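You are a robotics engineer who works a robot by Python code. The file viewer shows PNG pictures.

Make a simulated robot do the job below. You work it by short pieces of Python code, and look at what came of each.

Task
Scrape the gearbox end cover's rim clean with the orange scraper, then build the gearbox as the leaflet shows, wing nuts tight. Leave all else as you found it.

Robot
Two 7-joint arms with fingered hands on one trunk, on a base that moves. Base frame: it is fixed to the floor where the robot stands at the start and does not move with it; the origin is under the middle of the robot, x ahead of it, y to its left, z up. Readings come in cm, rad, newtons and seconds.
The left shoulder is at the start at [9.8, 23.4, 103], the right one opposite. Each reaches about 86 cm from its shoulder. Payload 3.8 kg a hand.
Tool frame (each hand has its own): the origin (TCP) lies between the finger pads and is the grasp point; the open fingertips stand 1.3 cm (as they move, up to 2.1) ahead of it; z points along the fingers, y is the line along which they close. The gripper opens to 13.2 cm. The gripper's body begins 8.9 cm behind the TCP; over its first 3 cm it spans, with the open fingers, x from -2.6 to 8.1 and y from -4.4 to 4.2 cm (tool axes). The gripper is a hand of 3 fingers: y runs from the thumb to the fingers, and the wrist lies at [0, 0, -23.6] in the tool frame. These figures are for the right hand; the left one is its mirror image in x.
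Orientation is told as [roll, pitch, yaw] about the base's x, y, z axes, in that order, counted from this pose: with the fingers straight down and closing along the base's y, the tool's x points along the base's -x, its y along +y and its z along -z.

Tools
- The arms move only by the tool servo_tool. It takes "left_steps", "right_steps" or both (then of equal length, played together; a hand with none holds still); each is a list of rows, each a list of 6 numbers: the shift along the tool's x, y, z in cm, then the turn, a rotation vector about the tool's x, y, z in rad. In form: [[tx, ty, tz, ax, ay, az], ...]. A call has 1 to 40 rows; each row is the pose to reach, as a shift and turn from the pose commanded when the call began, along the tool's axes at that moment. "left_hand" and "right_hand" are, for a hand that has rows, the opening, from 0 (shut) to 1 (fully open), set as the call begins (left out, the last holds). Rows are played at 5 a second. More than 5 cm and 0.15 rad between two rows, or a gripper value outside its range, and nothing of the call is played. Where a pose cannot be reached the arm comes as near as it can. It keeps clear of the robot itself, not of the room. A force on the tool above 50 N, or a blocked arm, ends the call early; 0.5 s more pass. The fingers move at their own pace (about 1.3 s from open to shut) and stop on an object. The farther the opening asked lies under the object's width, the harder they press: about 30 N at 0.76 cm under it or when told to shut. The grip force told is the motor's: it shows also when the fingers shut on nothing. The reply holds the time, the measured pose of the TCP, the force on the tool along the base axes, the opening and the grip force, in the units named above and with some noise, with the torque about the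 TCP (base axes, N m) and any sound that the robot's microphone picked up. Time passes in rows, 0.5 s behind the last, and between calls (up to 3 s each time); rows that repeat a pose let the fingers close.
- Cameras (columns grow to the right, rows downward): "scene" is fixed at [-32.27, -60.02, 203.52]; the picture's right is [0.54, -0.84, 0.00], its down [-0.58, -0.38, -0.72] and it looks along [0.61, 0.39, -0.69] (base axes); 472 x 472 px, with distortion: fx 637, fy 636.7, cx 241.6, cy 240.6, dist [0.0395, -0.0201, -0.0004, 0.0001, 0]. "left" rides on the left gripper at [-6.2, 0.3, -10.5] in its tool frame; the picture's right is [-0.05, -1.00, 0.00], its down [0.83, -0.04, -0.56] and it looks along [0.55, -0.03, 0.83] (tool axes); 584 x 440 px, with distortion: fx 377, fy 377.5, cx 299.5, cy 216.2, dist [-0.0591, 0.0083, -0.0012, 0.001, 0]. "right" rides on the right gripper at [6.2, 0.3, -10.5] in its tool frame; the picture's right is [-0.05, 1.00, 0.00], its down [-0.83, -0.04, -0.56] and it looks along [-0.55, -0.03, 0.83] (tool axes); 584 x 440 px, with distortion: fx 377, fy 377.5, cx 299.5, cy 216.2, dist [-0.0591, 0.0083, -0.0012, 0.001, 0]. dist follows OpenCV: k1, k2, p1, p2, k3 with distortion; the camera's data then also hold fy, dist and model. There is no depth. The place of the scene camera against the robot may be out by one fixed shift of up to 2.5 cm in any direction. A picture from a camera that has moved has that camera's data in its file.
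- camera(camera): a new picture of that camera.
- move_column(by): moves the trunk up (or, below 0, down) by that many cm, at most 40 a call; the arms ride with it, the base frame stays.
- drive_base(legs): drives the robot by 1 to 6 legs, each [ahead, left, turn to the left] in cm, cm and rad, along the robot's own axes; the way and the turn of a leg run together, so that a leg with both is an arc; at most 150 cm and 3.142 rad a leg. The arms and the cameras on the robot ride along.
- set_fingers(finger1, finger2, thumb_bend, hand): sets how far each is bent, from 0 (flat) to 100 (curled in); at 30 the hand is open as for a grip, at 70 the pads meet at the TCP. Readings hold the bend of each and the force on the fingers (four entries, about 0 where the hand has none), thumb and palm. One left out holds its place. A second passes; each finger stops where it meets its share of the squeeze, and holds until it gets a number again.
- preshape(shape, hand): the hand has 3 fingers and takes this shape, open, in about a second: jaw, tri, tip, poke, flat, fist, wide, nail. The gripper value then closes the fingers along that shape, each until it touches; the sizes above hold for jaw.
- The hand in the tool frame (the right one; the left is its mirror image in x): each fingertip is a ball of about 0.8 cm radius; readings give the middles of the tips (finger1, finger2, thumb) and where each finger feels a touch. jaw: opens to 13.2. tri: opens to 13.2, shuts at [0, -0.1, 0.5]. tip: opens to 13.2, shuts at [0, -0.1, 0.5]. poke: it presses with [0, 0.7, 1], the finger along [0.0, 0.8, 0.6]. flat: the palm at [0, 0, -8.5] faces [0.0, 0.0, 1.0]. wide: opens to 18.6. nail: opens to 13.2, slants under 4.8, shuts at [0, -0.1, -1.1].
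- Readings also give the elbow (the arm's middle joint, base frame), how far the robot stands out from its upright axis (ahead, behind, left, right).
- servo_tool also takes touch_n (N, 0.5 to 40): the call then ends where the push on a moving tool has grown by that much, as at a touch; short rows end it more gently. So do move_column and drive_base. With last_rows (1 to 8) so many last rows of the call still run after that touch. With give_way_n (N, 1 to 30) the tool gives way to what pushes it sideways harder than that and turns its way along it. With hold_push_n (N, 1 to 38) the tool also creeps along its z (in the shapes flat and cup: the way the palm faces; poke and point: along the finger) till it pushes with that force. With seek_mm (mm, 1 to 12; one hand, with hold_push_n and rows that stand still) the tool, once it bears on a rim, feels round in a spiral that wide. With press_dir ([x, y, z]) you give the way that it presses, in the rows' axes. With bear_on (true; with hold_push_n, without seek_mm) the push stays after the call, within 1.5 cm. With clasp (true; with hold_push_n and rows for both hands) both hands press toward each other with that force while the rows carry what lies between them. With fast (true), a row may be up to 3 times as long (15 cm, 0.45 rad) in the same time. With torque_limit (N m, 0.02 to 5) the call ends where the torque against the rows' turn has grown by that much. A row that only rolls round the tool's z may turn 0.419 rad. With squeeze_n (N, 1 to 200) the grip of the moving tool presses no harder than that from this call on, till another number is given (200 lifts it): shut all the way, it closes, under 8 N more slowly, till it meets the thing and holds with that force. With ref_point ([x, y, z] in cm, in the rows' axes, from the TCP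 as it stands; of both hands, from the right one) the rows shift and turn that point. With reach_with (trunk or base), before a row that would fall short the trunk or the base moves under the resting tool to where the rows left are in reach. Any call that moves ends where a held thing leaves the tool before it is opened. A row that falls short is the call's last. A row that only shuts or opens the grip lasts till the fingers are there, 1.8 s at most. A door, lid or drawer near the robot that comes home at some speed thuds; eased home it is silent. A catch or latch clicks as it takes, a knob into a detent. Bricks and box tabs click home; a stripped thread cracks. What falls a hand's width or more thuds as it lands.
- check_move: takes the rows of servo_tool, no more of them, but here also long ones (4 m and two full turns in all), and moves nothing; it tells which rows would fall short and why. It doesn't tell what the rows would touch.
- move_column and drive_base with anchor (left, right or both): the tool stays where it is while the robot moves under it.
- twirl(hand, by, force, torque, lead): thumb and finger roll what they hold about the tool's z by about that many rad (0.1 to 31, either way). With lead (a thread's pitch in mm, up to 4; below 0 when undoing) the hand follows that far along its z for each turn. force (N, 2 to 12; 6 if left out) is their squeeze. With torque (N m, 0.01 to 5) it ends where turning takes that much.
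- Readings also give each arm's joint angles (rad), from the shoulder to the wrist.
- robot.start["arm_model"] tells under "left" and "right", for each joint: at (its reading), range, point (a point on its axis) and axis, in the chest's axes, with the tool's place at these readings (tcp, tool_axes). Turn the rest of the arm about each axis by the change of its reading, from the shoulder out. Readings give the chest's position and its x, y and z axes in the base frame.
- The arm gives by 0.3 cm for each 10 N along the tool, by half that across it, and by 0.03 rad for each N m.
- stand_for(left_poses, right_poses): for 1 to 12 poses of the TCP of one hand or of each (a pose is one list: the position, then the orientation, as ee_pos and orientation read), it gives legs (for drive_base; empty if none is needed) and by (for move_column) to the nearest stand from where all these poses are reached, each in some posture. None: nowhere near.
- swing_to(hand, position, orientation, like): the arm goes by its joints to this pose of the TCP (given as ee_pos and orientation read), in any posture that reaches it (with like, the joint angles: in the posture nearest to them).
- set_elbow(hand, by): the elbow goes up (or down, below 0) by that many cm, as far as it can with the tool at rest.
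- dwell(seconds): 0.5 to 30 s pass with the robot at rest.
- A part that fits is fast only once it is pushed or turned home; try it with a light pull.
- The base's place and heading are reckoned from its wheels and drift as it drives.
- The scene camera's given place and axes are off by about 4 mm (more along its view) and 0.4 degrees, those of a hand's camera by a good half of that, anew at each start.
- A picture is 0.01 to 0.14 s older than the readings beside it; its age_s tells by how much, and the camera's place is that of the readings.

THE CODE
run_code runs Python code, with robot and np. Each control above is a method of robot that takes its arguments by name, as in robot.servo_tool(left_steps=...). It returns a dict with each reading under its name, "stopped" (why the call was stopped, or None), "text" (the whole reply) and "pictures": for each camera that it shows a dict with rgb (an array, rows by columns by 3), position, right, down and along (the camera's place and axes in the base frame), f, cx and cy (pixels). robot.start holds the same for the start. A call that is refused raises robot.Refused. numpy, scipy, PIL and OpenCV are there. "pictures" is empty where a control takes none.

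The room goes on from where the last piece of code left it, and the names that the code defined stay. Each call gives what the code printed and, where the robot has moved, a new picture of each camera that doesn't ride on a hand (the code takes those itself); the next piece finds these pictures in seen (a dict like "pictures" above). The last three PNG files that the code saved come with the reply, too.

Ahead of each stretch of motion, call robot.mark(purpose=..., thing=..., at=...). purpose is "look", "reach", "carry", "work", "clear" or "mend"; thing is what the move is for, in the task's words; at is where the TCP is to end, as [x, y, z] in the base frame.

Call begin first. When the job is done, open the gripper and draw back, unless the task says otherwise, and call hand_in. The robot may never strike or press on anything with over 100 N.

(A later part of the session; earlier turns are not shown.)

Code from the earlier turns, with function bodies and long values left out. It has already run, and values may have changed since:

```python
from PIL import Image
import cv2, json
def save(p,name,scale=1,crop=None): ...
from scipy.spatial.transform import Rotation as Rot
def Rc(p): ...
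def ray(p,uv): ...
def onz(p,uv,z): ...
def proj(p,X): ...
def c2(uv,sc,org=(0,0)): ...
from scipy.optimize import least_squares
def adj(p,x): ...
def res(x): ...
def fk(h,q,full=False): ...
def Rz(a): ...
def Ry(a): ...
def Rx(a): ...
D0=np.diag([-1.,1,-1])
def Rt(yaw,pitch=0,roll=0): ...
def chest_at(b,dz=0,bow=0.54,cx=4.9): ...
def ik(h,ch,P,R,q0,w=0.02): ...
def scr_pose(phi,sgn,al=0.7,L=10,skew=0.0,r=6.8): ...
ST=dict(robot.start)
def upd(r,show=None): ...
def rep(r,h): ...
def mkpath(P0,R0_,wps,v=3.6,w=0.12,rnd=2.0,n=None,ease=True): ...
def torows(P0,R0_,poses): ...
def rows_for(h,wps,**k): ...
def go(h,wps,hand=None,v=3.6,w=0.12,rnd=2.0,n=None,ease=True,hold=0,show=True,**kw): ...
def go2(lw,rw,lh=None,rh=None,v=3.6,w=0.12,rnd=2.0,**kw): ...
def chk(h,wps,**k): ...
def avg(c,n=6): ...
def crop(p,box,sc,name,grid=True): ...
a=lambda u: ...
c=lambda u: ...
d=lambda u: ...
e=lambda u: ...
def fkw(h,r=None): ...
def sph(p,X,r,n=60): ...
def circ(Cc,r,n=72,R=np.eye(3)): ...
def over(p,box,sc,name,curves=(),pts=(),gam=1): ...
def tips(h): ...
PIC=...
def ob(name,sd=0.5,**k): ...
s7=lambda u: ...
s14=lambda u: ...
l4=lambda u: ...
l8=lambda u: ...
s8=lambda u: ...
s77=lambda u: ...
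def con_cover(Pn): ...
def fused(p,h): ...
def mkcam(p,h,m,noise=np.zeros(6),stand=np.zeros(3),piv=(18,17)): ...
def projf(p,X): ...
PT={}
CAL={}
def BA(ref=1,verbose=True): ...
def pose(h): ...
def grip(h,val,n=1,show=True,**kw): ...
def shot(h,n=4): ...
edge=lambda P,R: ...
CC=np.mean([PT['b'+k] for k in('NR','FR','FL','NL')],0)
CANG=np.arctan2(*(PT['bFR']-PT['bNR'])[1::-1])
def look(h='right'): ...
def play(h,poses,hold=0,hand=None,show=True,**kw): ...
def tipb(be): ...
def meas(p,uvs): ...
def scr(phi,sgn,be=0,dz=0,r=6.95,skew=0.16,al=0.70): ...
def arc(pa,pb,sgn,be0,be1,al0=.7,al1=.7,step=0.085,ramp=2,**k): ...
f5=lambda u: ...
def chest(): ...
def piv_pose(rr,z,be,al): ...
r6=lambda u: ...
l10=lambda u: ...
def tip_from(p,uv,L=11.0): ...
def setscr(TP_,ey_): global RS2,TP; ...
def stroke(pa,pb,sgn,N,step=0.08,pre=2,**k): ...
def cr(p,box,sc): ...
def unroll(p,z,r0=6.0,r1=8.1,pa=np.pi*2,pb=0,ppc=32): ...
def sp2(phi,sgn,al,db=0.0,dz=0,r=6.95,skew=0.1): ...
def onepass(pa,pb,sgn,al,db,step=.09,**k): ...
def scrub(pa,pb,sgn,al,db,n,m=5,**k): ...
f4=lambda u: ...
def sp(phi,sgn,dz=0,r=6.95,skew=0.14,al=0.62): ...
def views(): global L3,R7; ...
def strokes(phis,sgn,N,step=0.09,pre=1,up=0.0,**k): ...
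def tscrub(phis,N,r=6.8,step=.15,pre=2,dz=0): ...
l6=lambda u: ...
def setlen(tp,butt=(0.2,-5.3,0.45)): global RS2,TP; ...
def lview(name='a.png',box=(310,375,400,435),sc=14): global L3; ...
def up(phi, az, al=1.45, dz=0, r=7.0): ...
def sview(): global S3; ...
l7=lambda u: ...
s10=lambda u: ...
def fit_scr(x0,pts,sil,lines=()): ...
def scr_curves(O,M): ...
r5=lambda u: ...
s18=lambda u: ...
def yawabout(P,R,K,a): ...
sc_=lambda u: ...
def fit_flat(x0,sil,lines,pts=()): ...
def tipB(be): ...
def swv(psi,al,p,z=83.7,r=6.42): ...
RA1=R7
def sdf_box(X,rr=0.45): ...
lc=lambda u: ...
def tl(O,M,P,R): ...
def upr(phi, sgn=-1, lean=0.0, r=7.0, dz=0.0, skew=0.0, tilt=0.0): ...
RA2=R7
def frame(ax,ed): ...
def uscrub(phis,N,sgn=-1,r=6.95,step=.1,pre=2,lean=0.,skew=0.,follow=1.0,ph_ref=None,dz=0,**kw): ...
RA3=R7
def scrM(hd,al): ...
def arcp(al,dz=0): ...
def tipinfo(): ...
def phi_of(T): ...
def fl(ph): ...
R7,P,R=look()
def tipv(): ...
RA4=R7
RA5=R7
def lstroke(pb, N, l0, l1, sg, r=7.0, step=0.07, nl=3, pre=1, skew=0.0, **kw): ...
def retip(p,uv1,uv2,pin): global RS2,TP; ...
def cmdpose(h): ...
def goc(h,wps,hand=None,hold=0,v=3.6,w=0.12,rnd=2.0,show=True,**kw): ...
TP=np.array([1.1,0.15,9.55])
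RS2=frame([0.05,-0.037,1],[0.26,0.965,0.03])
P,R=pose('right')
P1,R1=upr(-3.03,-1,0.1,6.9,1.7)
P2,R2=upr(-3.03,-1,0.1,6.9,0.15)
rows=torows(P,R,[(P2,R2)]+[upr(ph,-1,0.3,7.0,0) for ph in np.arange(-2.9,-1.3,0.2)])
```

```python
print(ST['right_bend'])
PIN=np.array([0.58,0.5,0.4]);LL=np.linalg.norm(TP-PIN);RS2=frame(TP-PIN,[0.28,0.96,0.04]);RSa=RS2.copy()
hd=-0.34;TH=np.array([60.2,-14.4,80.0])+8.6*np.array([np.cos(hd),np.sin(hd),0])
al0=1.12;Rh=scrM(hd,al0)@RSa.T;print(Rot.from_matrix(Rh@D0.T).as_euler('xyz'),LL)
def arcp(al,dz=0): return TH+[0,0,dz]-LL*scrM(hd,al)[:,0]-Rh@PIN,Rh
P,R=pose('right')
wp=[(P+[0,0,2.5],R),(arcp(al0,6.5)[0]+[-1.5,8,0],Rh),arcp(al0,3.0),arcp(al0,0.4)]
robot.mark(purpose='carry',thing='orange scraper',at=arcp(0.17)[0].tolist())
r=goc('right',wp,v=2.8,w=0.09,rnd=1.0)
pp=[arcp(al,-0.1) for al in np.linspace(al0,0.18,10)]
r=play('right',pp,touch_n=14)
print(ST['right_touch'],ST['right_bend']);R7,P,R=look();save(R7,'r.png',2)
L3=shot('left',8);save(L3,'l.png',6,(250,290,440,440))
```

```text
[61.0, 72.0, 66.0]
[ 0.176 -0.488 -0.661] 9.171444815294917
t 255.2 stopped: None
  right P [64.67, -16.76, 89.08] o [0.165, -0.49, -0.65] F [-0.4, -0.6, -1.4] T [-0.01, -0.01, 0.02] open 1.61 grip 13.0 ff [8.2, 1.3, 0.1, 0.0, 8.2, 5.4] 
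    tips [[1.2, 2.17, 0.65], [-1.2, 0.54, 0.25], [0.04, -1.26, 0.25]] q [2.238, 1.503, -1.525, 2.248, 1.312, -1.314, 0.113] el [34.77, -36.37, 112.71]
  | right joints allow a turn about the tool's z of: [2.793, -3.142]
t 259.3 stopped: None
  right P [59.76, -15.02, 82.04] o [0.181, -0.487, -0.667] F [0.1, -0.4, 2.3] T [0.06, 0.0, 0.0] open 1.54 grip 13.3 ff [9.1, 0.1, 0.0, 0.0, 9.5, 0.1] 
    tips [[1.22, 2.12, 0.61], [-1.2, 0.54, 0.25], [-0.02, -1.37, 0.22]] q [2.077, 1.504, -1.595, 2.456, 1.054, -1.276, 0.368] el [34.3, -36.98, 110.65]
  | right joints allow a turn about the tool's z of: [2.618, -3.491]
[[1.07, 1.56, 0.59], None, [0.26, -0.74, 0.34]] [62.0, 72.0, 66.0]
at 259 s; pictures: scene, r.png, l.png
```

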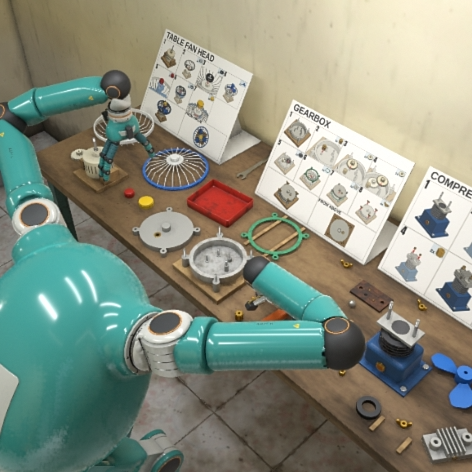

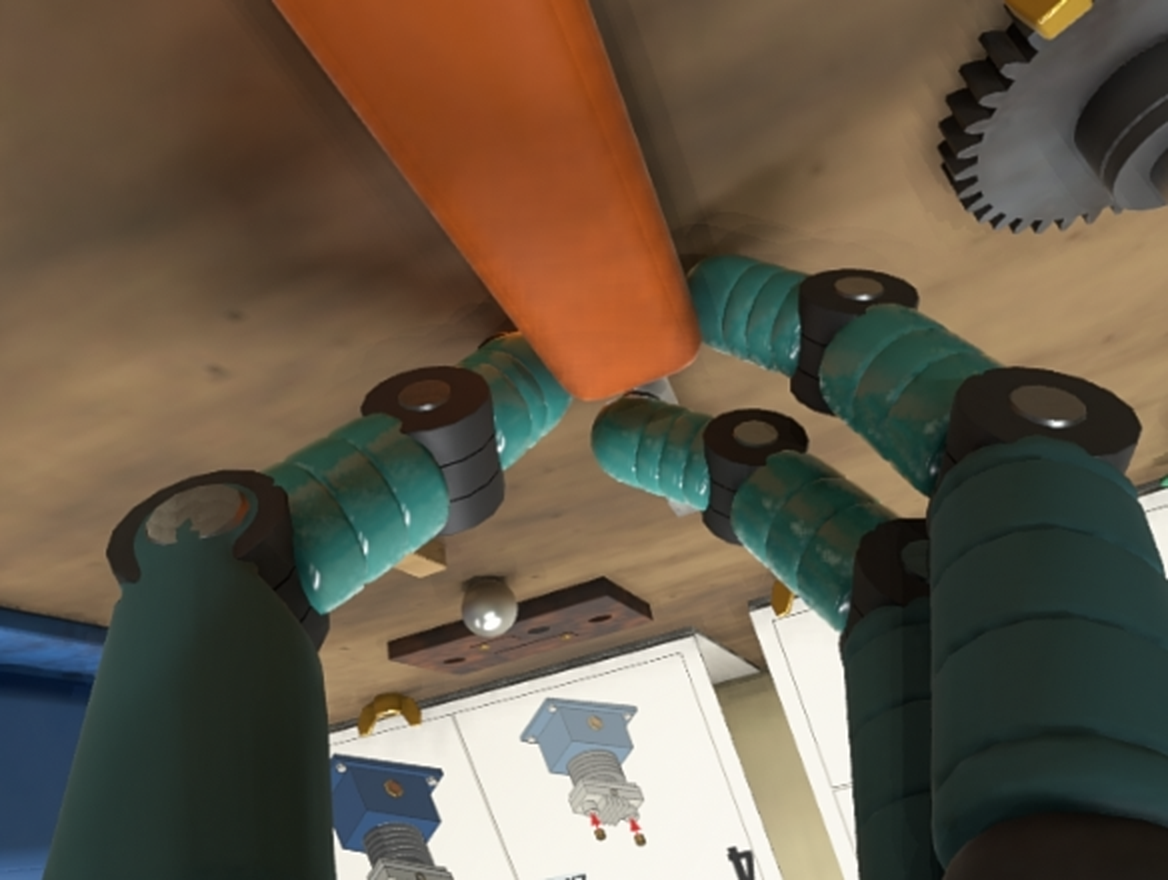

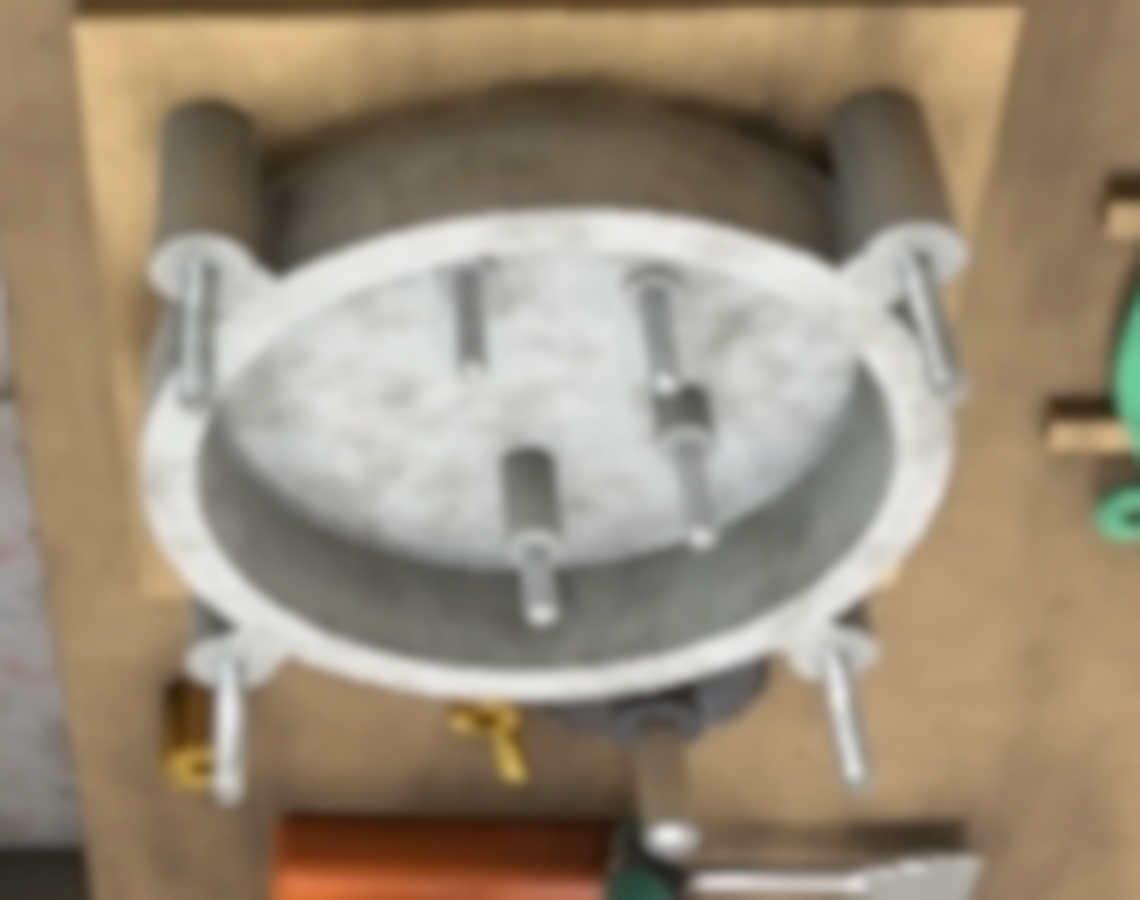

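```python
P,R=pose('right')
robot.mark(purpose='clear',thing='orange scraper',at=(P+[0,0,4]).tolist())
r=upd(robot.set_fingers(finger1=55,thumb_bend=57,hand='right'),'right')
R7,P,R=look();save(R7,'r.png',2)
print(list(PIC.keys()))
pics={k:v for k,v in globals().items() if isinstance(v,dict) and 'rgb' in v}
pics.update({'PIC.'+k:v for k,v in PIC.items()})
Lc=np.array([92.,-3,90])
for k,v in pics.items():
    try:
        Xc=(Lc-v['position'])@Rc(v);uv=proj(v,Lc)
        if Xc[2]>0 and -50<uv[0]<630 and -50<uv[1]<490: print(k,uv.round(),round(np.linalg.norm(Xc)))
    except Exception as ex: pass
print({k:np.round(v,2).tolist() for k,v in PT.items()})
```

```text
t 260.6 stopped: None
  right P [59.66, -14.99, 81.83] o [0.18, -0.485, -0.667] F [-0.3, 1.5, 2.3] T [-0.04, 0.04, -0.01] open 4.75 grip 0.9 ff [0.0, 0.1, 0.1, 0.0, 2.0, 0.0] 
    tips [[1.24, 3.18, 0.63], [-1.25, 0.35, 0.1], [0.0, -3.05, 0.29]] q [2.075, 1.503, -1.595, 2.456, 1.052, -1.279, 0.37] el [34.49, -36.86, 110.53]
['S', 'L0', 'L1', 'L2', 'R0', 'R1', 'R2', 'R3', 'R4', 'R8']
S0 [314. 201.] 178
R0 [420. 467.] 73
S0c [314. 195.] 178
S1 [314. 201.] 178
L2 [627. 418.] 59
S2 [314. 201.] 178
S2c [314. 195.] 178
L3 [628. 421.] 59
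S3 [312. 195.] 179
RA2 [276. 436.] 39
RA3 [421. 465.] 40
RA5 [213. 413.] 38
{'W1': [57.76, -6.25, 80.85], 'W1a': [58.12, -7.55, 81.63], 'W1b': [57.4, -4.96, 81.62], 'W2': [81.31, -19.48, 80.85], 'W3': [78.18, -41.8, 80.85], 'W4': [45.03, -50.36, 80.84], 'bFL': [69.42, 13.19, 84.82], 'bFR': [66.4, 1.26, 84.8], 'bNL': [57.51, 16.2, 84.81], 'bNR': [54.48, 4.27, 84.81], 'brdFL': [72.44, 15.38, 81.52], 'brdFR': [68.05, -1.92, 81.52], 'brdNL': [56.0, 19.44, 81.52], 'brdNR': [51.59, 2.05, 81.52], 'eFL': [73.45, 33.73, 81.61], 'eFR': [70.63, 21.73, 81.62], 'eNL': [61.44, 36.53, 81.61], 'eNR': [58.62, 24.53, 81.62], 'gFL': [88.47, 6.86, 80.82], 'gFR': [85.47, -5.07, 80.83], 'gNL': [76.55, 9.86, 80.83], 'gNR': [73.55, -2.07, 80.83], 'hole': [62.91, 29.85, 81.66], 'knob': [66.02, 29.08, 82.97], 'neck': [65.13, -16.48, 81.18], 'pA': [61.34, 11.87, 84.48], 'pA0': [61.34, 11.84, 82.29], 'pB': [64.68, 10.5, 84.48], 'pC': [64.5, 6.58, 85.11], 'pD': [61.18, 5.63, 85.63], 'pD0': [61.2, 5.63, 84.16], 'pinion': [50.99, -4.85, 81.88], 'sFL': [69.42, 13.18, 87.53], 'sFR': [66.41, 1.26, 87.53], 'sNL': [57.5, 16.2, 87.52], 'sNR': [54.5, 4.27, 87.52], 'shaft': [64.47, -7.97, 84.37], 't1': [58.24, -1.94, 79.99], 't2': [55.82, -19.19, 79.99], 't3': [56.43, -20.73, 79.98], 't4': [64.72, -11.83, 79.99], 't5': [53.1, -2.53, 79.99], 'tipL': [67.88, -18.57, 81.2], 'tipR': [68.59, -16.64, 81.2], 'vp1': [75.76, -26.29, 80.75], 'vp2': [74.18, -32.9, 80.75], 'white': [50.16, -19.73, 81.88]}
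at 261 s; pictures: scene, r.png
```

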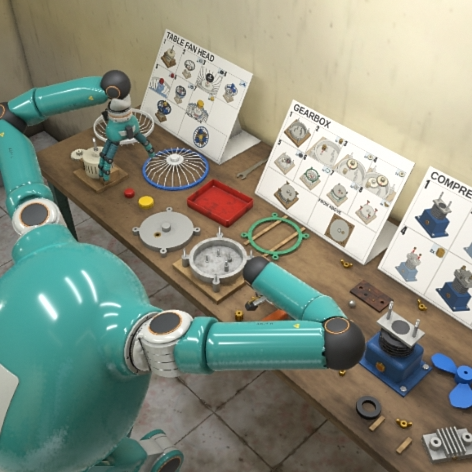

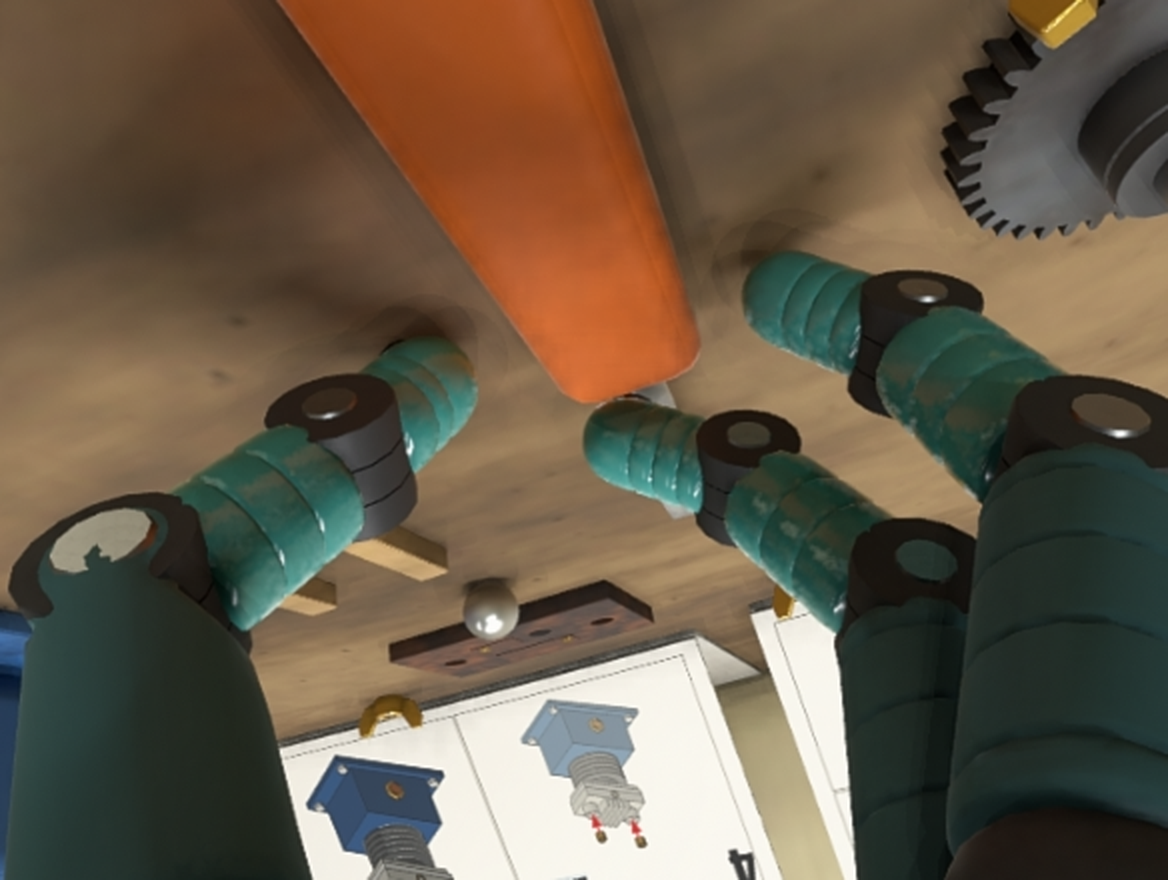

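```python
S3=adj(avg('scene',40),CAL['scene'])
A0=np.array([94.7,17.6,80.]);B0=np.array([84.4,-23.4,80.])
src=np.float32([[292,100],[415,163],[365,263],[255,193]]);dst=np.float32([[0,0],[1260,0],[1260,900],[0,900]])
H=cv2.getPerspectiveTransform(src,dst);im=cv2.warpPerspective(S3['rgb'],H,(1260,900),flags=cv2.INTER_LANCZOS4)
im=cv2.addWeighted(im,1.8,cv2.GaussianBlur(im,(0,0),8),-0.8,0);Image.fromarray(im).save('s.png')
crop(S3,(55,120,135,200),11,'a.png')
```

```text
at 261 s; pictures: s.png, a.png
```

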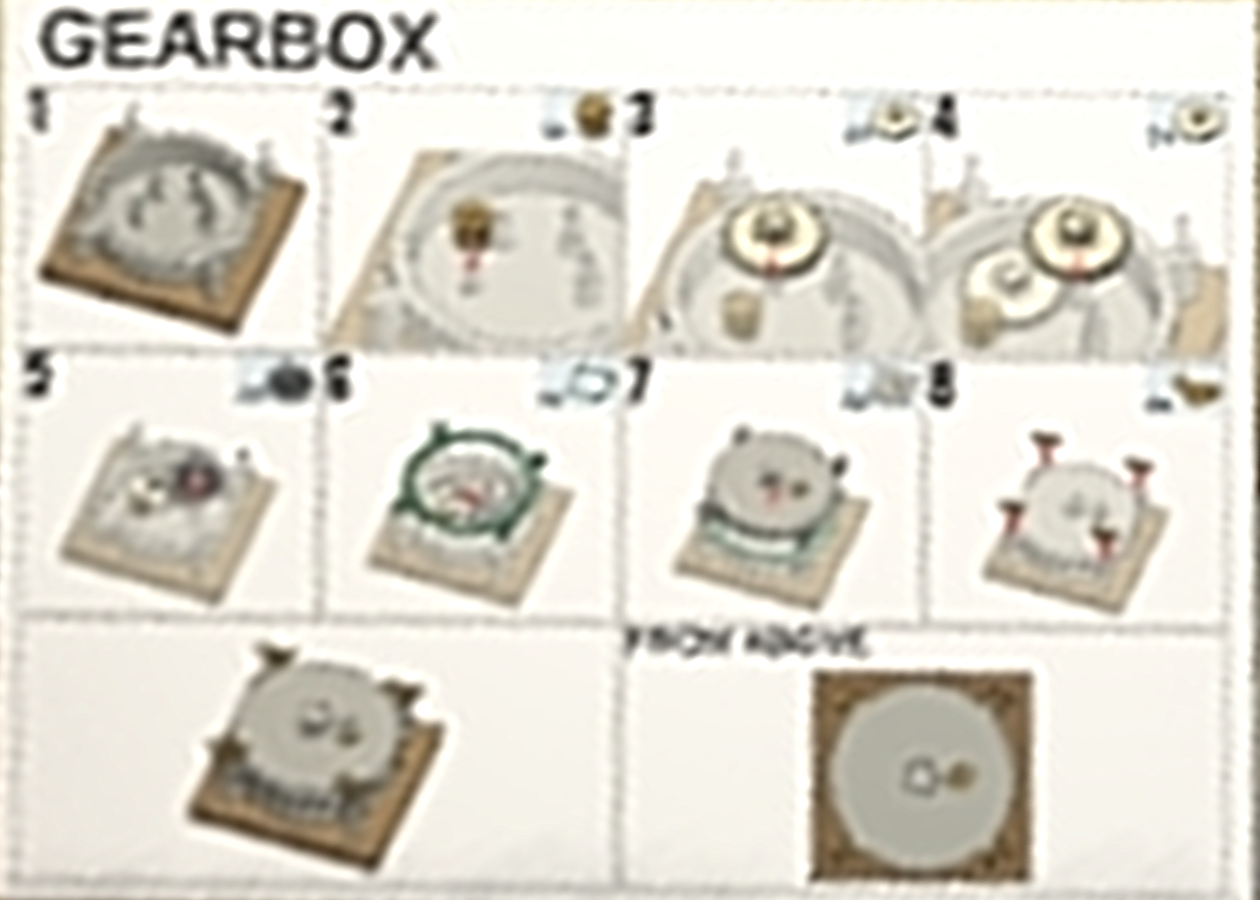

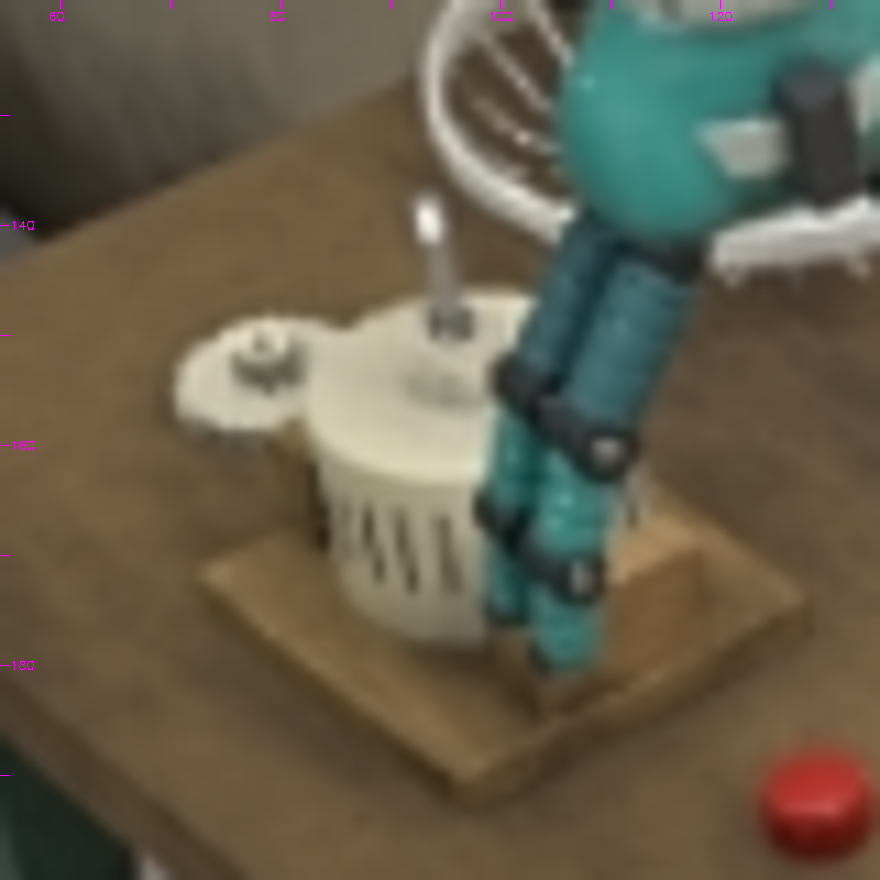

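```python
def tray(p,uv):
    P,R=p['toolc'];o,d_=ray(p,uv);return R.T@(o-P),R.T@d_
def onx(p,uv,x): o,d_=tray(p,uv);return o+d_*(x-o[0])/d_[0]
for nm,uvs in(('2.2',[(835,290),(1035,405),(392,395),(160,520)]),('5.0',[(938,291),(1132,417),(311,402),(87,552)]),('6.8',[(995,293),(1175,430),(262,407),(55,562)])):
    print(nm,[onx(R7,e(u),x).round(2).tolist() for u,x in zip(uvs,(2.05,2.12,0.85,0.95))])
PINS={k:CC[:2]+3.2*np.array([np.cos(CANG+np.radians(a_)),np.sin(CANG+np.radians(a_))]) for k,a_ in zip('ABCD',(115.2,46.8,-21.6,-90))};print(PINS)
PTOP=dict(A=84.48,B=84.48,C=85.11,D=85.63)
ims=[]
for p in(RA2,RA3,RA4,RA5):
    c0=proj(p,np.r_[CC[:2]+[1,0],85]).astype(int);box=(c0[0]-70,max(0,c0[1]-55),c0[0]+70,max(0,c0[1]-55)+110)
    over(p,box,4,'t.png',pts=[np.r_[PINS[k],PTOP[k]] for k in 'ABCD']);ims.append(np.array(Image.open('t.png')))
Image.fromarray(np.vstack([np.hstack(ims[:2]),np.hstack(ims[2:])])).save('t.png')
```

```text
2.2 [[2.05, 3.19, -1.26], [2.12, 4.36, -4.37], [0.85, -2.94, -1.44], [0.95, -4.98, -4.17]]
5.0 [[2.05, 4.51, -1.43], [2.12, 5.17, -4.65], [0.85, -4.09, -1.53], [0.95, -5.57, -4.68]]
6.8 [[2.05, 5.2, -1.56], [2.12, 5.44, -4.9], [0.85, -4.78, -1.61], [0.95, -5.85, -4.83]]
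{'A': array([61.338, 11.872]), 'B': array([64.645, 10.456]), 'C': array([64.545,  6.86 ]), 'D': array([61.165,  5.629])}
at 261 s; pictures: t.png
```

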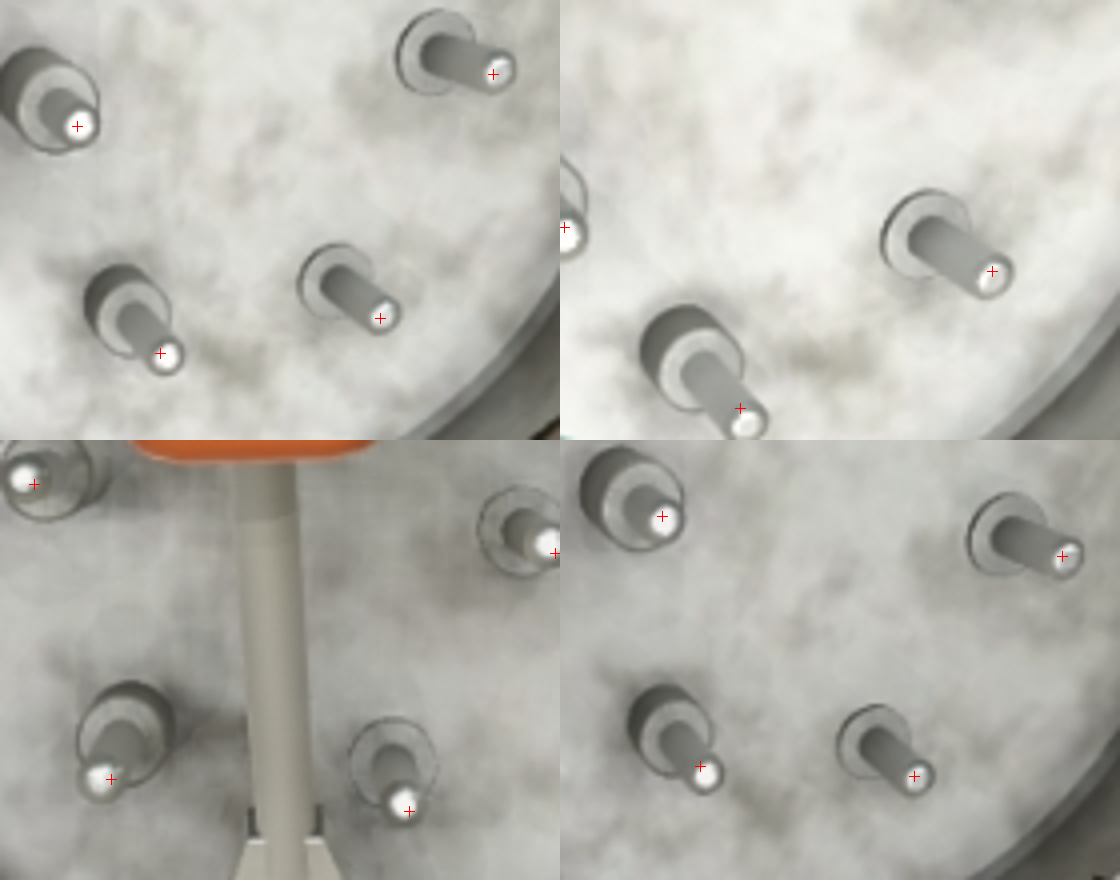

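```python
def shiftcam(p,n):
    P,R=p['toolc'];Q=Rot.from_rotvec(n[3:]).as_matrix();q=dict(p);q['position']=P+n[:3]+Q@(p['position']-P)
    for k in('right','down','along'): q[k]=Q@p[k]
    q['toolc']=(P+n[:3],Q@R);return q
VO=[]
for p,o_ in((RA2,dict(D=(79,124),A=(498,69),C=(165,354),B=(383,315))),(RA3,dict(C=(185,423),B=(431,275))),(RA4,dict(D=(25,37),A=(548,101),C=(101,339),B=(403,363))),(RA5,dict(D=(104,81),A=(506,115),C=(145,333),B=(357,337)))):
    c0=proj(p,np.r_[CC[:2]+[1,0],85]).astype(int);org=(c0[0]-70,max(0,c0[1]-55));VO.append((p,{k:c2(u,4,org) for k,u in o_.items()}))
VO[2][1]['sNR']=e((442,200));VO[1][1]['sFL']=e((1166,330));del VO[1][1]['sFL']
VO.append((RA1,dict(sNR=e((431,156)),A=e((737,504)),B=e((665,628)),C=e((519,620)))))
FE={k:np.r_[PINS[k],PTOP[k]] for k in 'ABCD'};FE.update({k:PT[k].copy() for k in('sFL','sFR','sNL','sNR')});FE0={k:v.copy() for k,v in FE.items()}
def fitFE():
    ks=list(FE)
    def f(x):
        X=dict(zip(ks,x[:3*len(ks)].reshape(-1,3)));N=x[3*len(ks):].reshape(-1,6);r=[(N/([.06]*3+[.002]*3)).ravel()]
        for (p,o_),n in zip(VO,N):
            q=shiftcam(p,n)
            for k,uv in o_.items(): r.append((projf(q,X[k])-uv)/.4)
        for k in ks: r.append((X[k]-FE0[k])/([.05,.05,.05] if k[0]=='s' else [.08,.08,.2]))
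        return np.concatenate(r)
    s=least_squares(f,np.r_[np.concatenate([FE[k] for k in ks]),np.zeros(6*len(VO))]);FE.update(zip(ks,s.x[:3*len(ks)].reshape(-1,3)));print('rms',np.sqrt(np.mean(s.fun**2)));print(FE);print(s.x[3*len(ks):].reshape(-1,6))
fitFE()
def fing(yf,yt):
    # sphere chains of the three fingers for tip centres at +yf / -yt
    out=[]
    for x,y,s in((1.2,yf,1),(-1.2,yf,1),(0,yt,-1)):
        tip=np.array([x,s*y,0.5]);dip=np.array([x,s*np.interp(y,[.8,1.75,3.3,4.25,7.4],[2.35,3.1,4.3,5.0,7.4]),-1.35]);pip=np.array([x,s*np.interp(y,[.8,1.75,3.3,4.25,7.4],[4.2,4.7,5.4,5.7,6.5]),-4.4])
        out+=[np.r_[tip+(dip-tip)*u,.8+.1*u] for u in np.linspace(0,1,8)]+[np.r_[dip+(pip-dip)*u,.92] for u in np.linspace(0,1,8)]
    return np.array(out)
def cyl_d(X,c_,r_,zt): dr=np.linalg.norm(X[:,:2]-c_[:2],axis=1)-r_;dz_=X[:,2]-zt;return np.where((dr>0)&(dz_>0),np.hypot(dr,dz_),np.maximum(dr,dz_))
def clear(P,R,yf,yt,skip=(),extra=()):
    S_=fing(yf,yt);X=P+S_[:,:3]@R.T;dd={}
    rr=np.linalg.norm(X[:,:2]-CC[:2],axis=1);dr=np.abs(rr-7.05)-.55;dz_=X[:,2]-84.81;dd['wall']=(np.where((dr>0)&(dz_>0),np.hypot(dr,dz_),np.maximum(dr,dz_))-S_[:,3]).min()
    for k,v in FE.items():
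        if k not in skip: dd[k]=(cyl_d(X,v,.27,v[2])-S_[:,3]).min()
    for i,(c_,r_,zt) in enumerate(extra): dd['x%d'%i]=(cyl_d(X,np.array(c_),r_,zt)-S_[:,3]).min()
    k=min(dd,key=dd.get);return k,round(dd[k],2)
for ps in np.arange(-3.1,2.3,0.2):
    R=Rt(ps);P=np.r_[FE['A'][:2],84.25]-R@[0,0.2,0];print('%.1f'%ps,clear(P,R,1.65,1.65,'A'),clear(P,R,2.2,2.2,'A'))
```

```text
rms 0.44514113064672034
{'A': array([61.297, 11.875, 84.551]), 'B': array([64.636, 10.47 , 84.481]), 'C': array([64.577,  6.867, 85.326]), 'D': array([61.185,  5.627, 85.695]), 'sFL': array([69.423, 13.184, 87.528]), 'sFR': array([66.408,  1.262, 87.527]), 'sNL': array([57.503, 16.197, 87.522]), 'sNR': array([54.454,  4.241, 87.543])}
[[ 0.044 -0.02   0.014 -0.    -0.     0.001]
 [-0.05   0.039 -0.021  0.     0.     0.   ]
 [ 0.078  0.099  0.006  0.001 -0.001 -0.   ]
 [-0.02  -0.028  0.009 -0.     0.    -0.   ]
 [ 0.007 -0.063 -0.067 -0.     0.     0.   ]]
-3.1 ('wall', np.float64(-0.32)) ('wall', np.float64(-0.66))
-2.9 ('wall', np.float64(-0.34)) ('wall', np.float64(-0.68))
-2.7 ('wall', np.float64(-0.3)) ('wall', np.float64(-0.64))
-2.5 ('wall', np.float64(-0.22)) ('wall', np.float64(-0.57))
-2.3 ('wall', np.float64(-0.1)) ('wall', np.float64(-0.45))
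-2.1 ('wall', np.float64(0.07)) ('wall', np.float64(-0.25))
-1.9 ('wall', np.float64(0.29)) ('wall', np.float64(-0.01))
-1.7 ('B', np.float64(0.14)) ('B', np.float64(-0.22))
-1.5 ('B', np.float64(0.0)) ('B', np.float64(-0.34))
-1.3 ('B', np.float64(0.14)) ('B', np.float64(-0.02))
-1.1 ('wall', np.float64(0.22)) ('wall', np.float64(-0.02))
-0.9 ('wall', np.float64(0.03)) ('wall', np.float64(-0.26))
-0.7 ('wall', np.float64(-0.11)) ('wall', np.float64(-0.42))
-0.5 ('wall', np.float64(-0.19)) ('wall', np.float64(-0.52))
-0.3 ('wall', np.float64(-0.23)) ('wall', np.float64(-0.56))
-0.1 ('wall', np.float64(-0.22)) ('wall', np.float64(-0.56))
0.1 ('wall', np.float64(-0.17)) ('wall', np.float64(-0.53))
0.3 ('wall', np.float64(-0.17)) ('wall', np.float64(-0.52))
0.5 ('wall', np.float64(-0.22)) ('wall', np.float64(-0.56))
0.7 ('wall', np.float64(-0.23)) ('wall', np.float64(-0.56))
0.9 ('wall', np.float64(-0.2)) ('wall', np.float64(-0.52))
1.1 ('wall', np.float64(-0.11)) ('wall', np.float64(-0.43))
1.3 ('B', np.float64(-0.01)) ('B', np.float64(-0.35))
1.5 ('wall', np.float64(0.21)) ('wall', np.float64(-0.04))
1.7 ('wall', np.float64(0.47)) ('wall', np.float64(0.24))
1.9 ('wall', np.float64(0.77)) ('wall', np.float64(0.58))
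2.1 ('wall', np.float64(0.58)) ('wall', np.float64(0.3))
at 261 s; pictures: none, as the robot has not moved
```

```python
P,R=pose('right')
Gp=np.array([50.99,-4.85,81.9]);Rg=Rt(0.9)
robot.mark(purpose='reach',thing='brass pinion',at=Gp.tolist())
r=goc('right',[(P+[0,0,2.0],R),(P+[0,0,4.5],R),(Gp+[2,-3,6],Rt(0.4,-0.1)),(Gp+[0,0,4.5],Rg)],v=3.0,w=0.13,rnd=0.8)
R7,P,R=look();over(R7,(0,0,584,440),2,'r.png',[circ(np.r_[Gp[:2],81.88],1.05),circ(np.r_[Gp[:2],80],1.05)])
S3=adj(avg('scene',6),CAL['scene']);over(S3,(225,250,325,360),9,'s.png',scr_curves(np.array([60.2,-14.4,81.15]),Rz(-0.34)))
```

```text
t 264.3 stopped: None
  right P [50.96, -4.8, 86.55] o [0.002, 0.005, 0.903] F [0.1, 0.5, 1.0] T [-0.02, -0.02, 0.0] open 5.07 grip 0.2 ff [0.0, 0.1, 0.0, 0.0, 0.1, 0.1] 
    tips [[1.14, 3.19, 0.54], [-1.25, 0.35, 0.1], [-0.01, -3.13, 0.42]] q [2.293, 1.288, -1.471, 2.353, 1.855, -1.424, -1.166] el [40.3, -32.42, 113.92]
  | right joints allow a turn about the tool's z of: [4.189, -1.745]
at 264 s; pictures: scene, r.png, s.png
```

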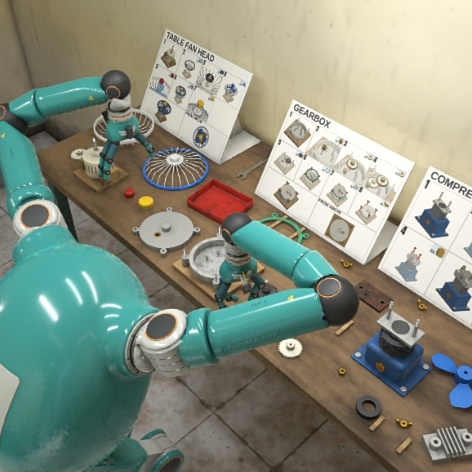

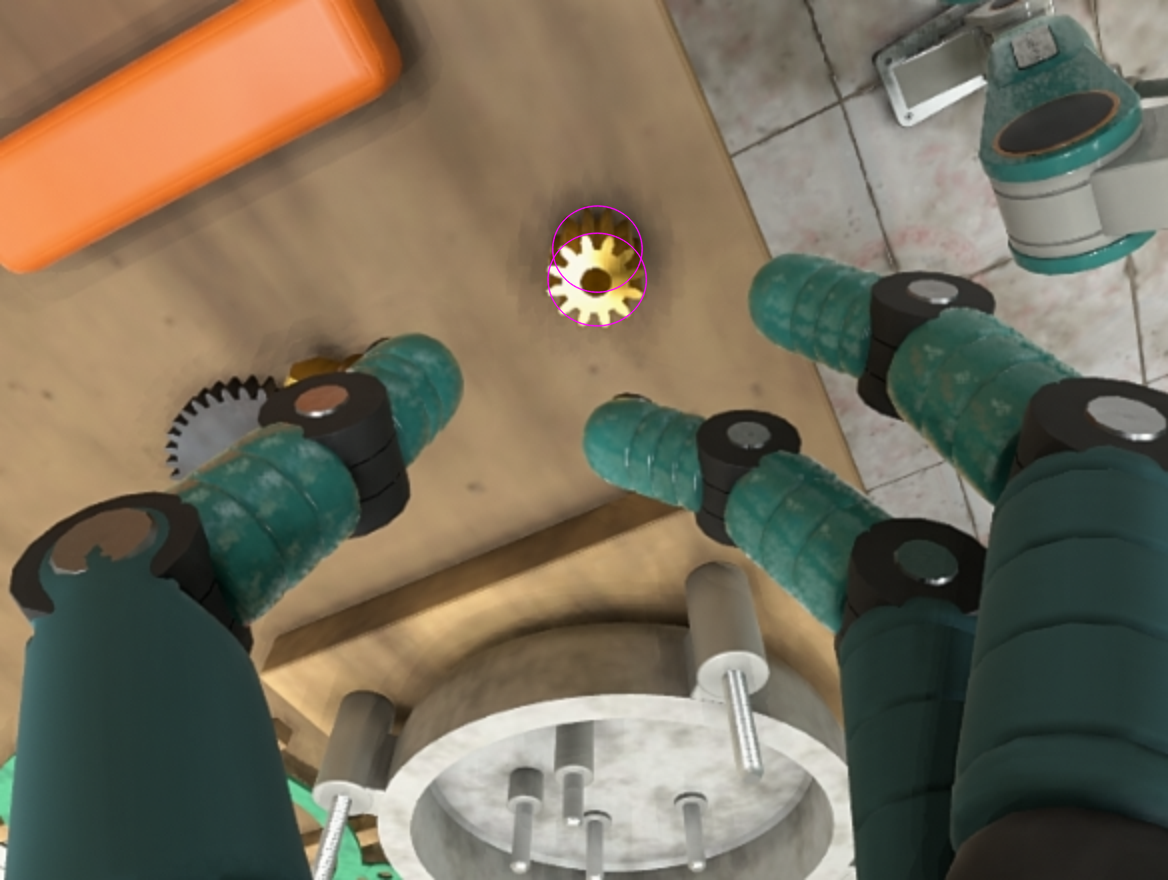

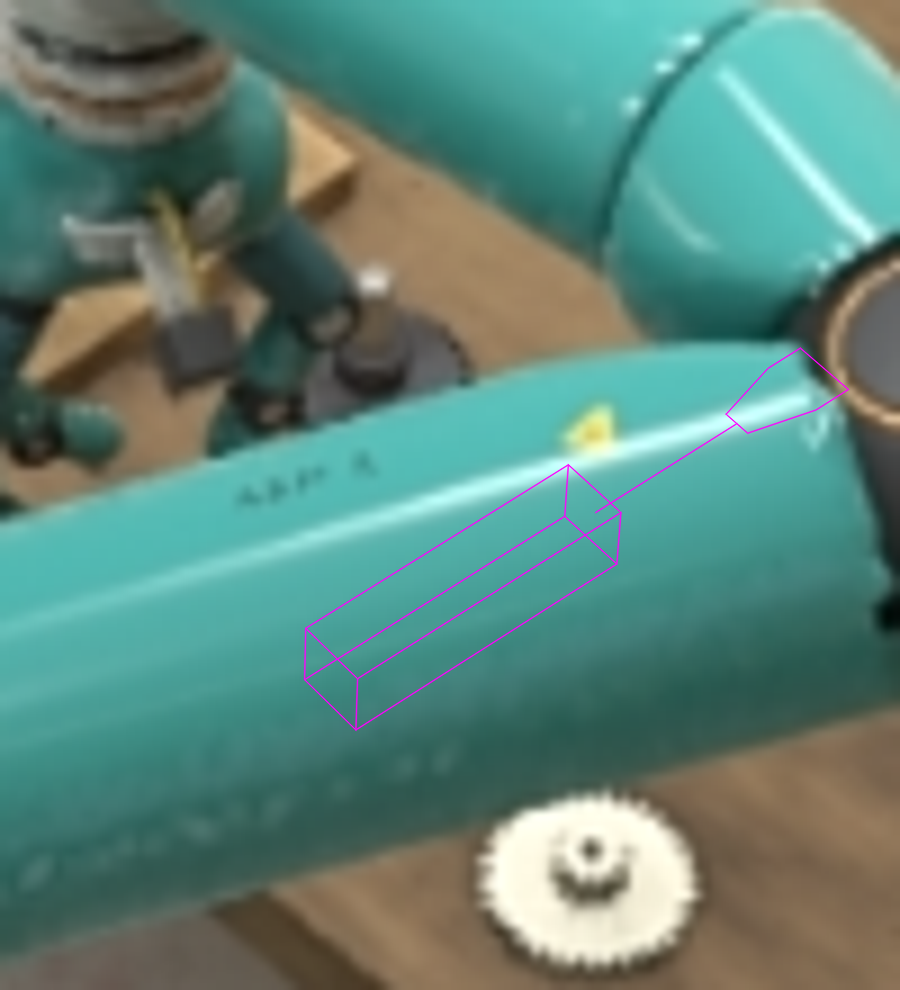

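```python
VO.append((R7,dict(sNR=e((751,773)),D=e((573,821)),C=e((519,869)),A=e((697,866)))))
X=onz(R7,e((595,282)),81.88);print(X)
def goto_cam(h,p,Pt,Rt_,via=(),**kw):
    # move so that the tool, as the calibrated picture p had it, ends at Pt
    P,R=p['toolc'];rows=torows(P,R,mkpath(P,R,list(via)+[(Pt,Rt_)],v=kw.pop('v',2.0),w=kw.pop('w',0.12),rnd=kw.pop('rnd',0.6)))
    rows=[[0]*6]*kw.pop('pre',0)+rows+[rows[-1]]*kw.pop('hold',0);a_={h+'_steps':rows}
    hand=kw.pop('hand',None);show=kw.pop('show',True)
    if hand is not None:a_[h+'_hand']=hand
    return upd(robot.servo_tool(**a_,**kw),h if show else None)
Gp=np.r_[X[:2],81.9]-Rg[:,1]*0.15
r=goto_cam('right',R7,Gp,Rg,hand=0.3,v=1.3,show=False)
r=grip('right',0.0,squeeze_n=14);print(ST['right_touch'])
R7,P,R=look();crop(R7,(230,120,370,260),7,'r.png');print(P)
```

```text
[51.037 -4.85  81.88 ]
t 267.5 stopped: None
  right P [51.07, -4.83, 81.84] o [0.001, 0.003, 0.9] F [-0.3, -0.5, -0.2] T [0.03, 0.02, -0.02] open 0.74 grip 9.7 ff [4.6, 4.5, 0.0, 0.1, 7.9, 0.0] 
    tips [[1.17, 1.2, 0.49], [-1.25, 1.06, 0.49], [-0.02, -1.23, 0.38]] q [2.206, 1.255, -1.546, 2.367, 1.71, -1.349, -1.136] el [41.5, -32.37, 111.76]
  | right joints allow a turn about the tool's z of: [4.189, -1.745]
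[[0.76, 0.89, 0.54], [-0.73, 0.72, 0.51], [0.11, -0.51, 0.41]]
[51.085 -4.91  81.91 ]
at 268 s; pictures: scene, r.png
```

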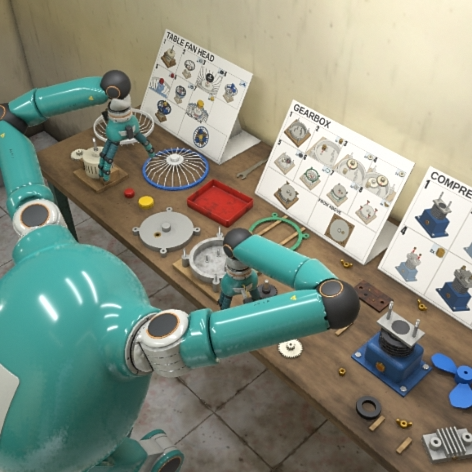

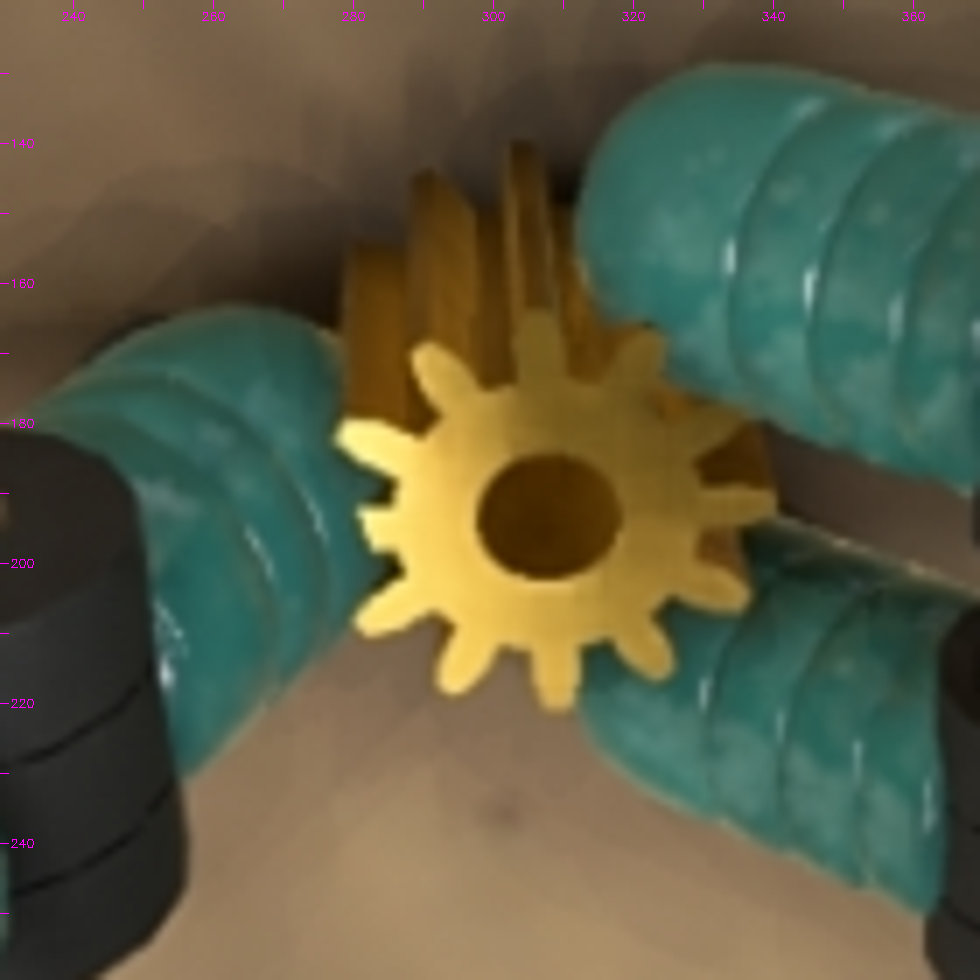

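```python
cc=lambda u:c2(u,7,(230,120))
def onzt(p,uv,z): o,d_=tray(p,uv);return o+d_*(z-o[2])/d_[2]
P,R=R7['toolc'];zt=P[2]-81.88
BO=onzt(R7,cc((548,516)),zt);print('bore',BO)
for top,bot in(((540,313),(522,143)),((424,345),(425,172))): print(onzt(R7,cc(top),zt)-BO,onzt(R7,cc(bot),P[2]-80)-BO)
Rp=Rt(1.85);BB=BO+[0,0,1.88]
Ph=FE['A']+[0,0,3.0]-Rp@BB
robot.mark(purpose='carry',thing='brass pinion',at=(Ph-[0,0,5.2]).tolist())
r=goto_cam('right',R7,Ph,Rp,via=[(P+[0,0,3],R),(P+[1,2,8.8],Rt(1.1)),(Ph+[0,0,1.0],Rt(1.75))],v=3.2,w=0.13,rnd=1.0)
R7,P,R=look();over(R7,(0,0,584,440),2,'r.png',pts=list(FE.values())+[P+R@BO]);over(R7,(230,100,370,240),7,'a.png',pts=list(FE.values())+[P+R@BO]);print(P-Ph)
```

```text
bore [-0.046  0.233  0.03 ]
[1.039 0.005 0.   ] [ 1.068 -0.055  1.88 ]
[ 0.909 -0.518  0.   ] [ 0.938 -0.551  1.88 ]
t 270.4 stopped: None
  right P [61.85, 11.85, 89.35] o [-0.008, 0.0, 1.845] F [0.0, 0.4, -0.3] T [-0.03, -0.01, -0.02] open 0.77 grip 13.8 ff [7.7, 6.5, 0.1, 0.0, 11.6, 0.0] 
    tips [[1.17, 1.2, 0.49], [-1.19, 1.01, 0.38], [-0.04, -1.06, 0.39]] q [2.334, 0.668, -1.382, 1.735, 1.843, -1.536, -2.073] el [52.13, -16.5, 112.89]
  | right joints allow a turn about the tool's z of: [5.411, -0.873]
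[ 0.335 -0.123 -0.094]
at 270 s; pictures: scene, r.png, a.png
```

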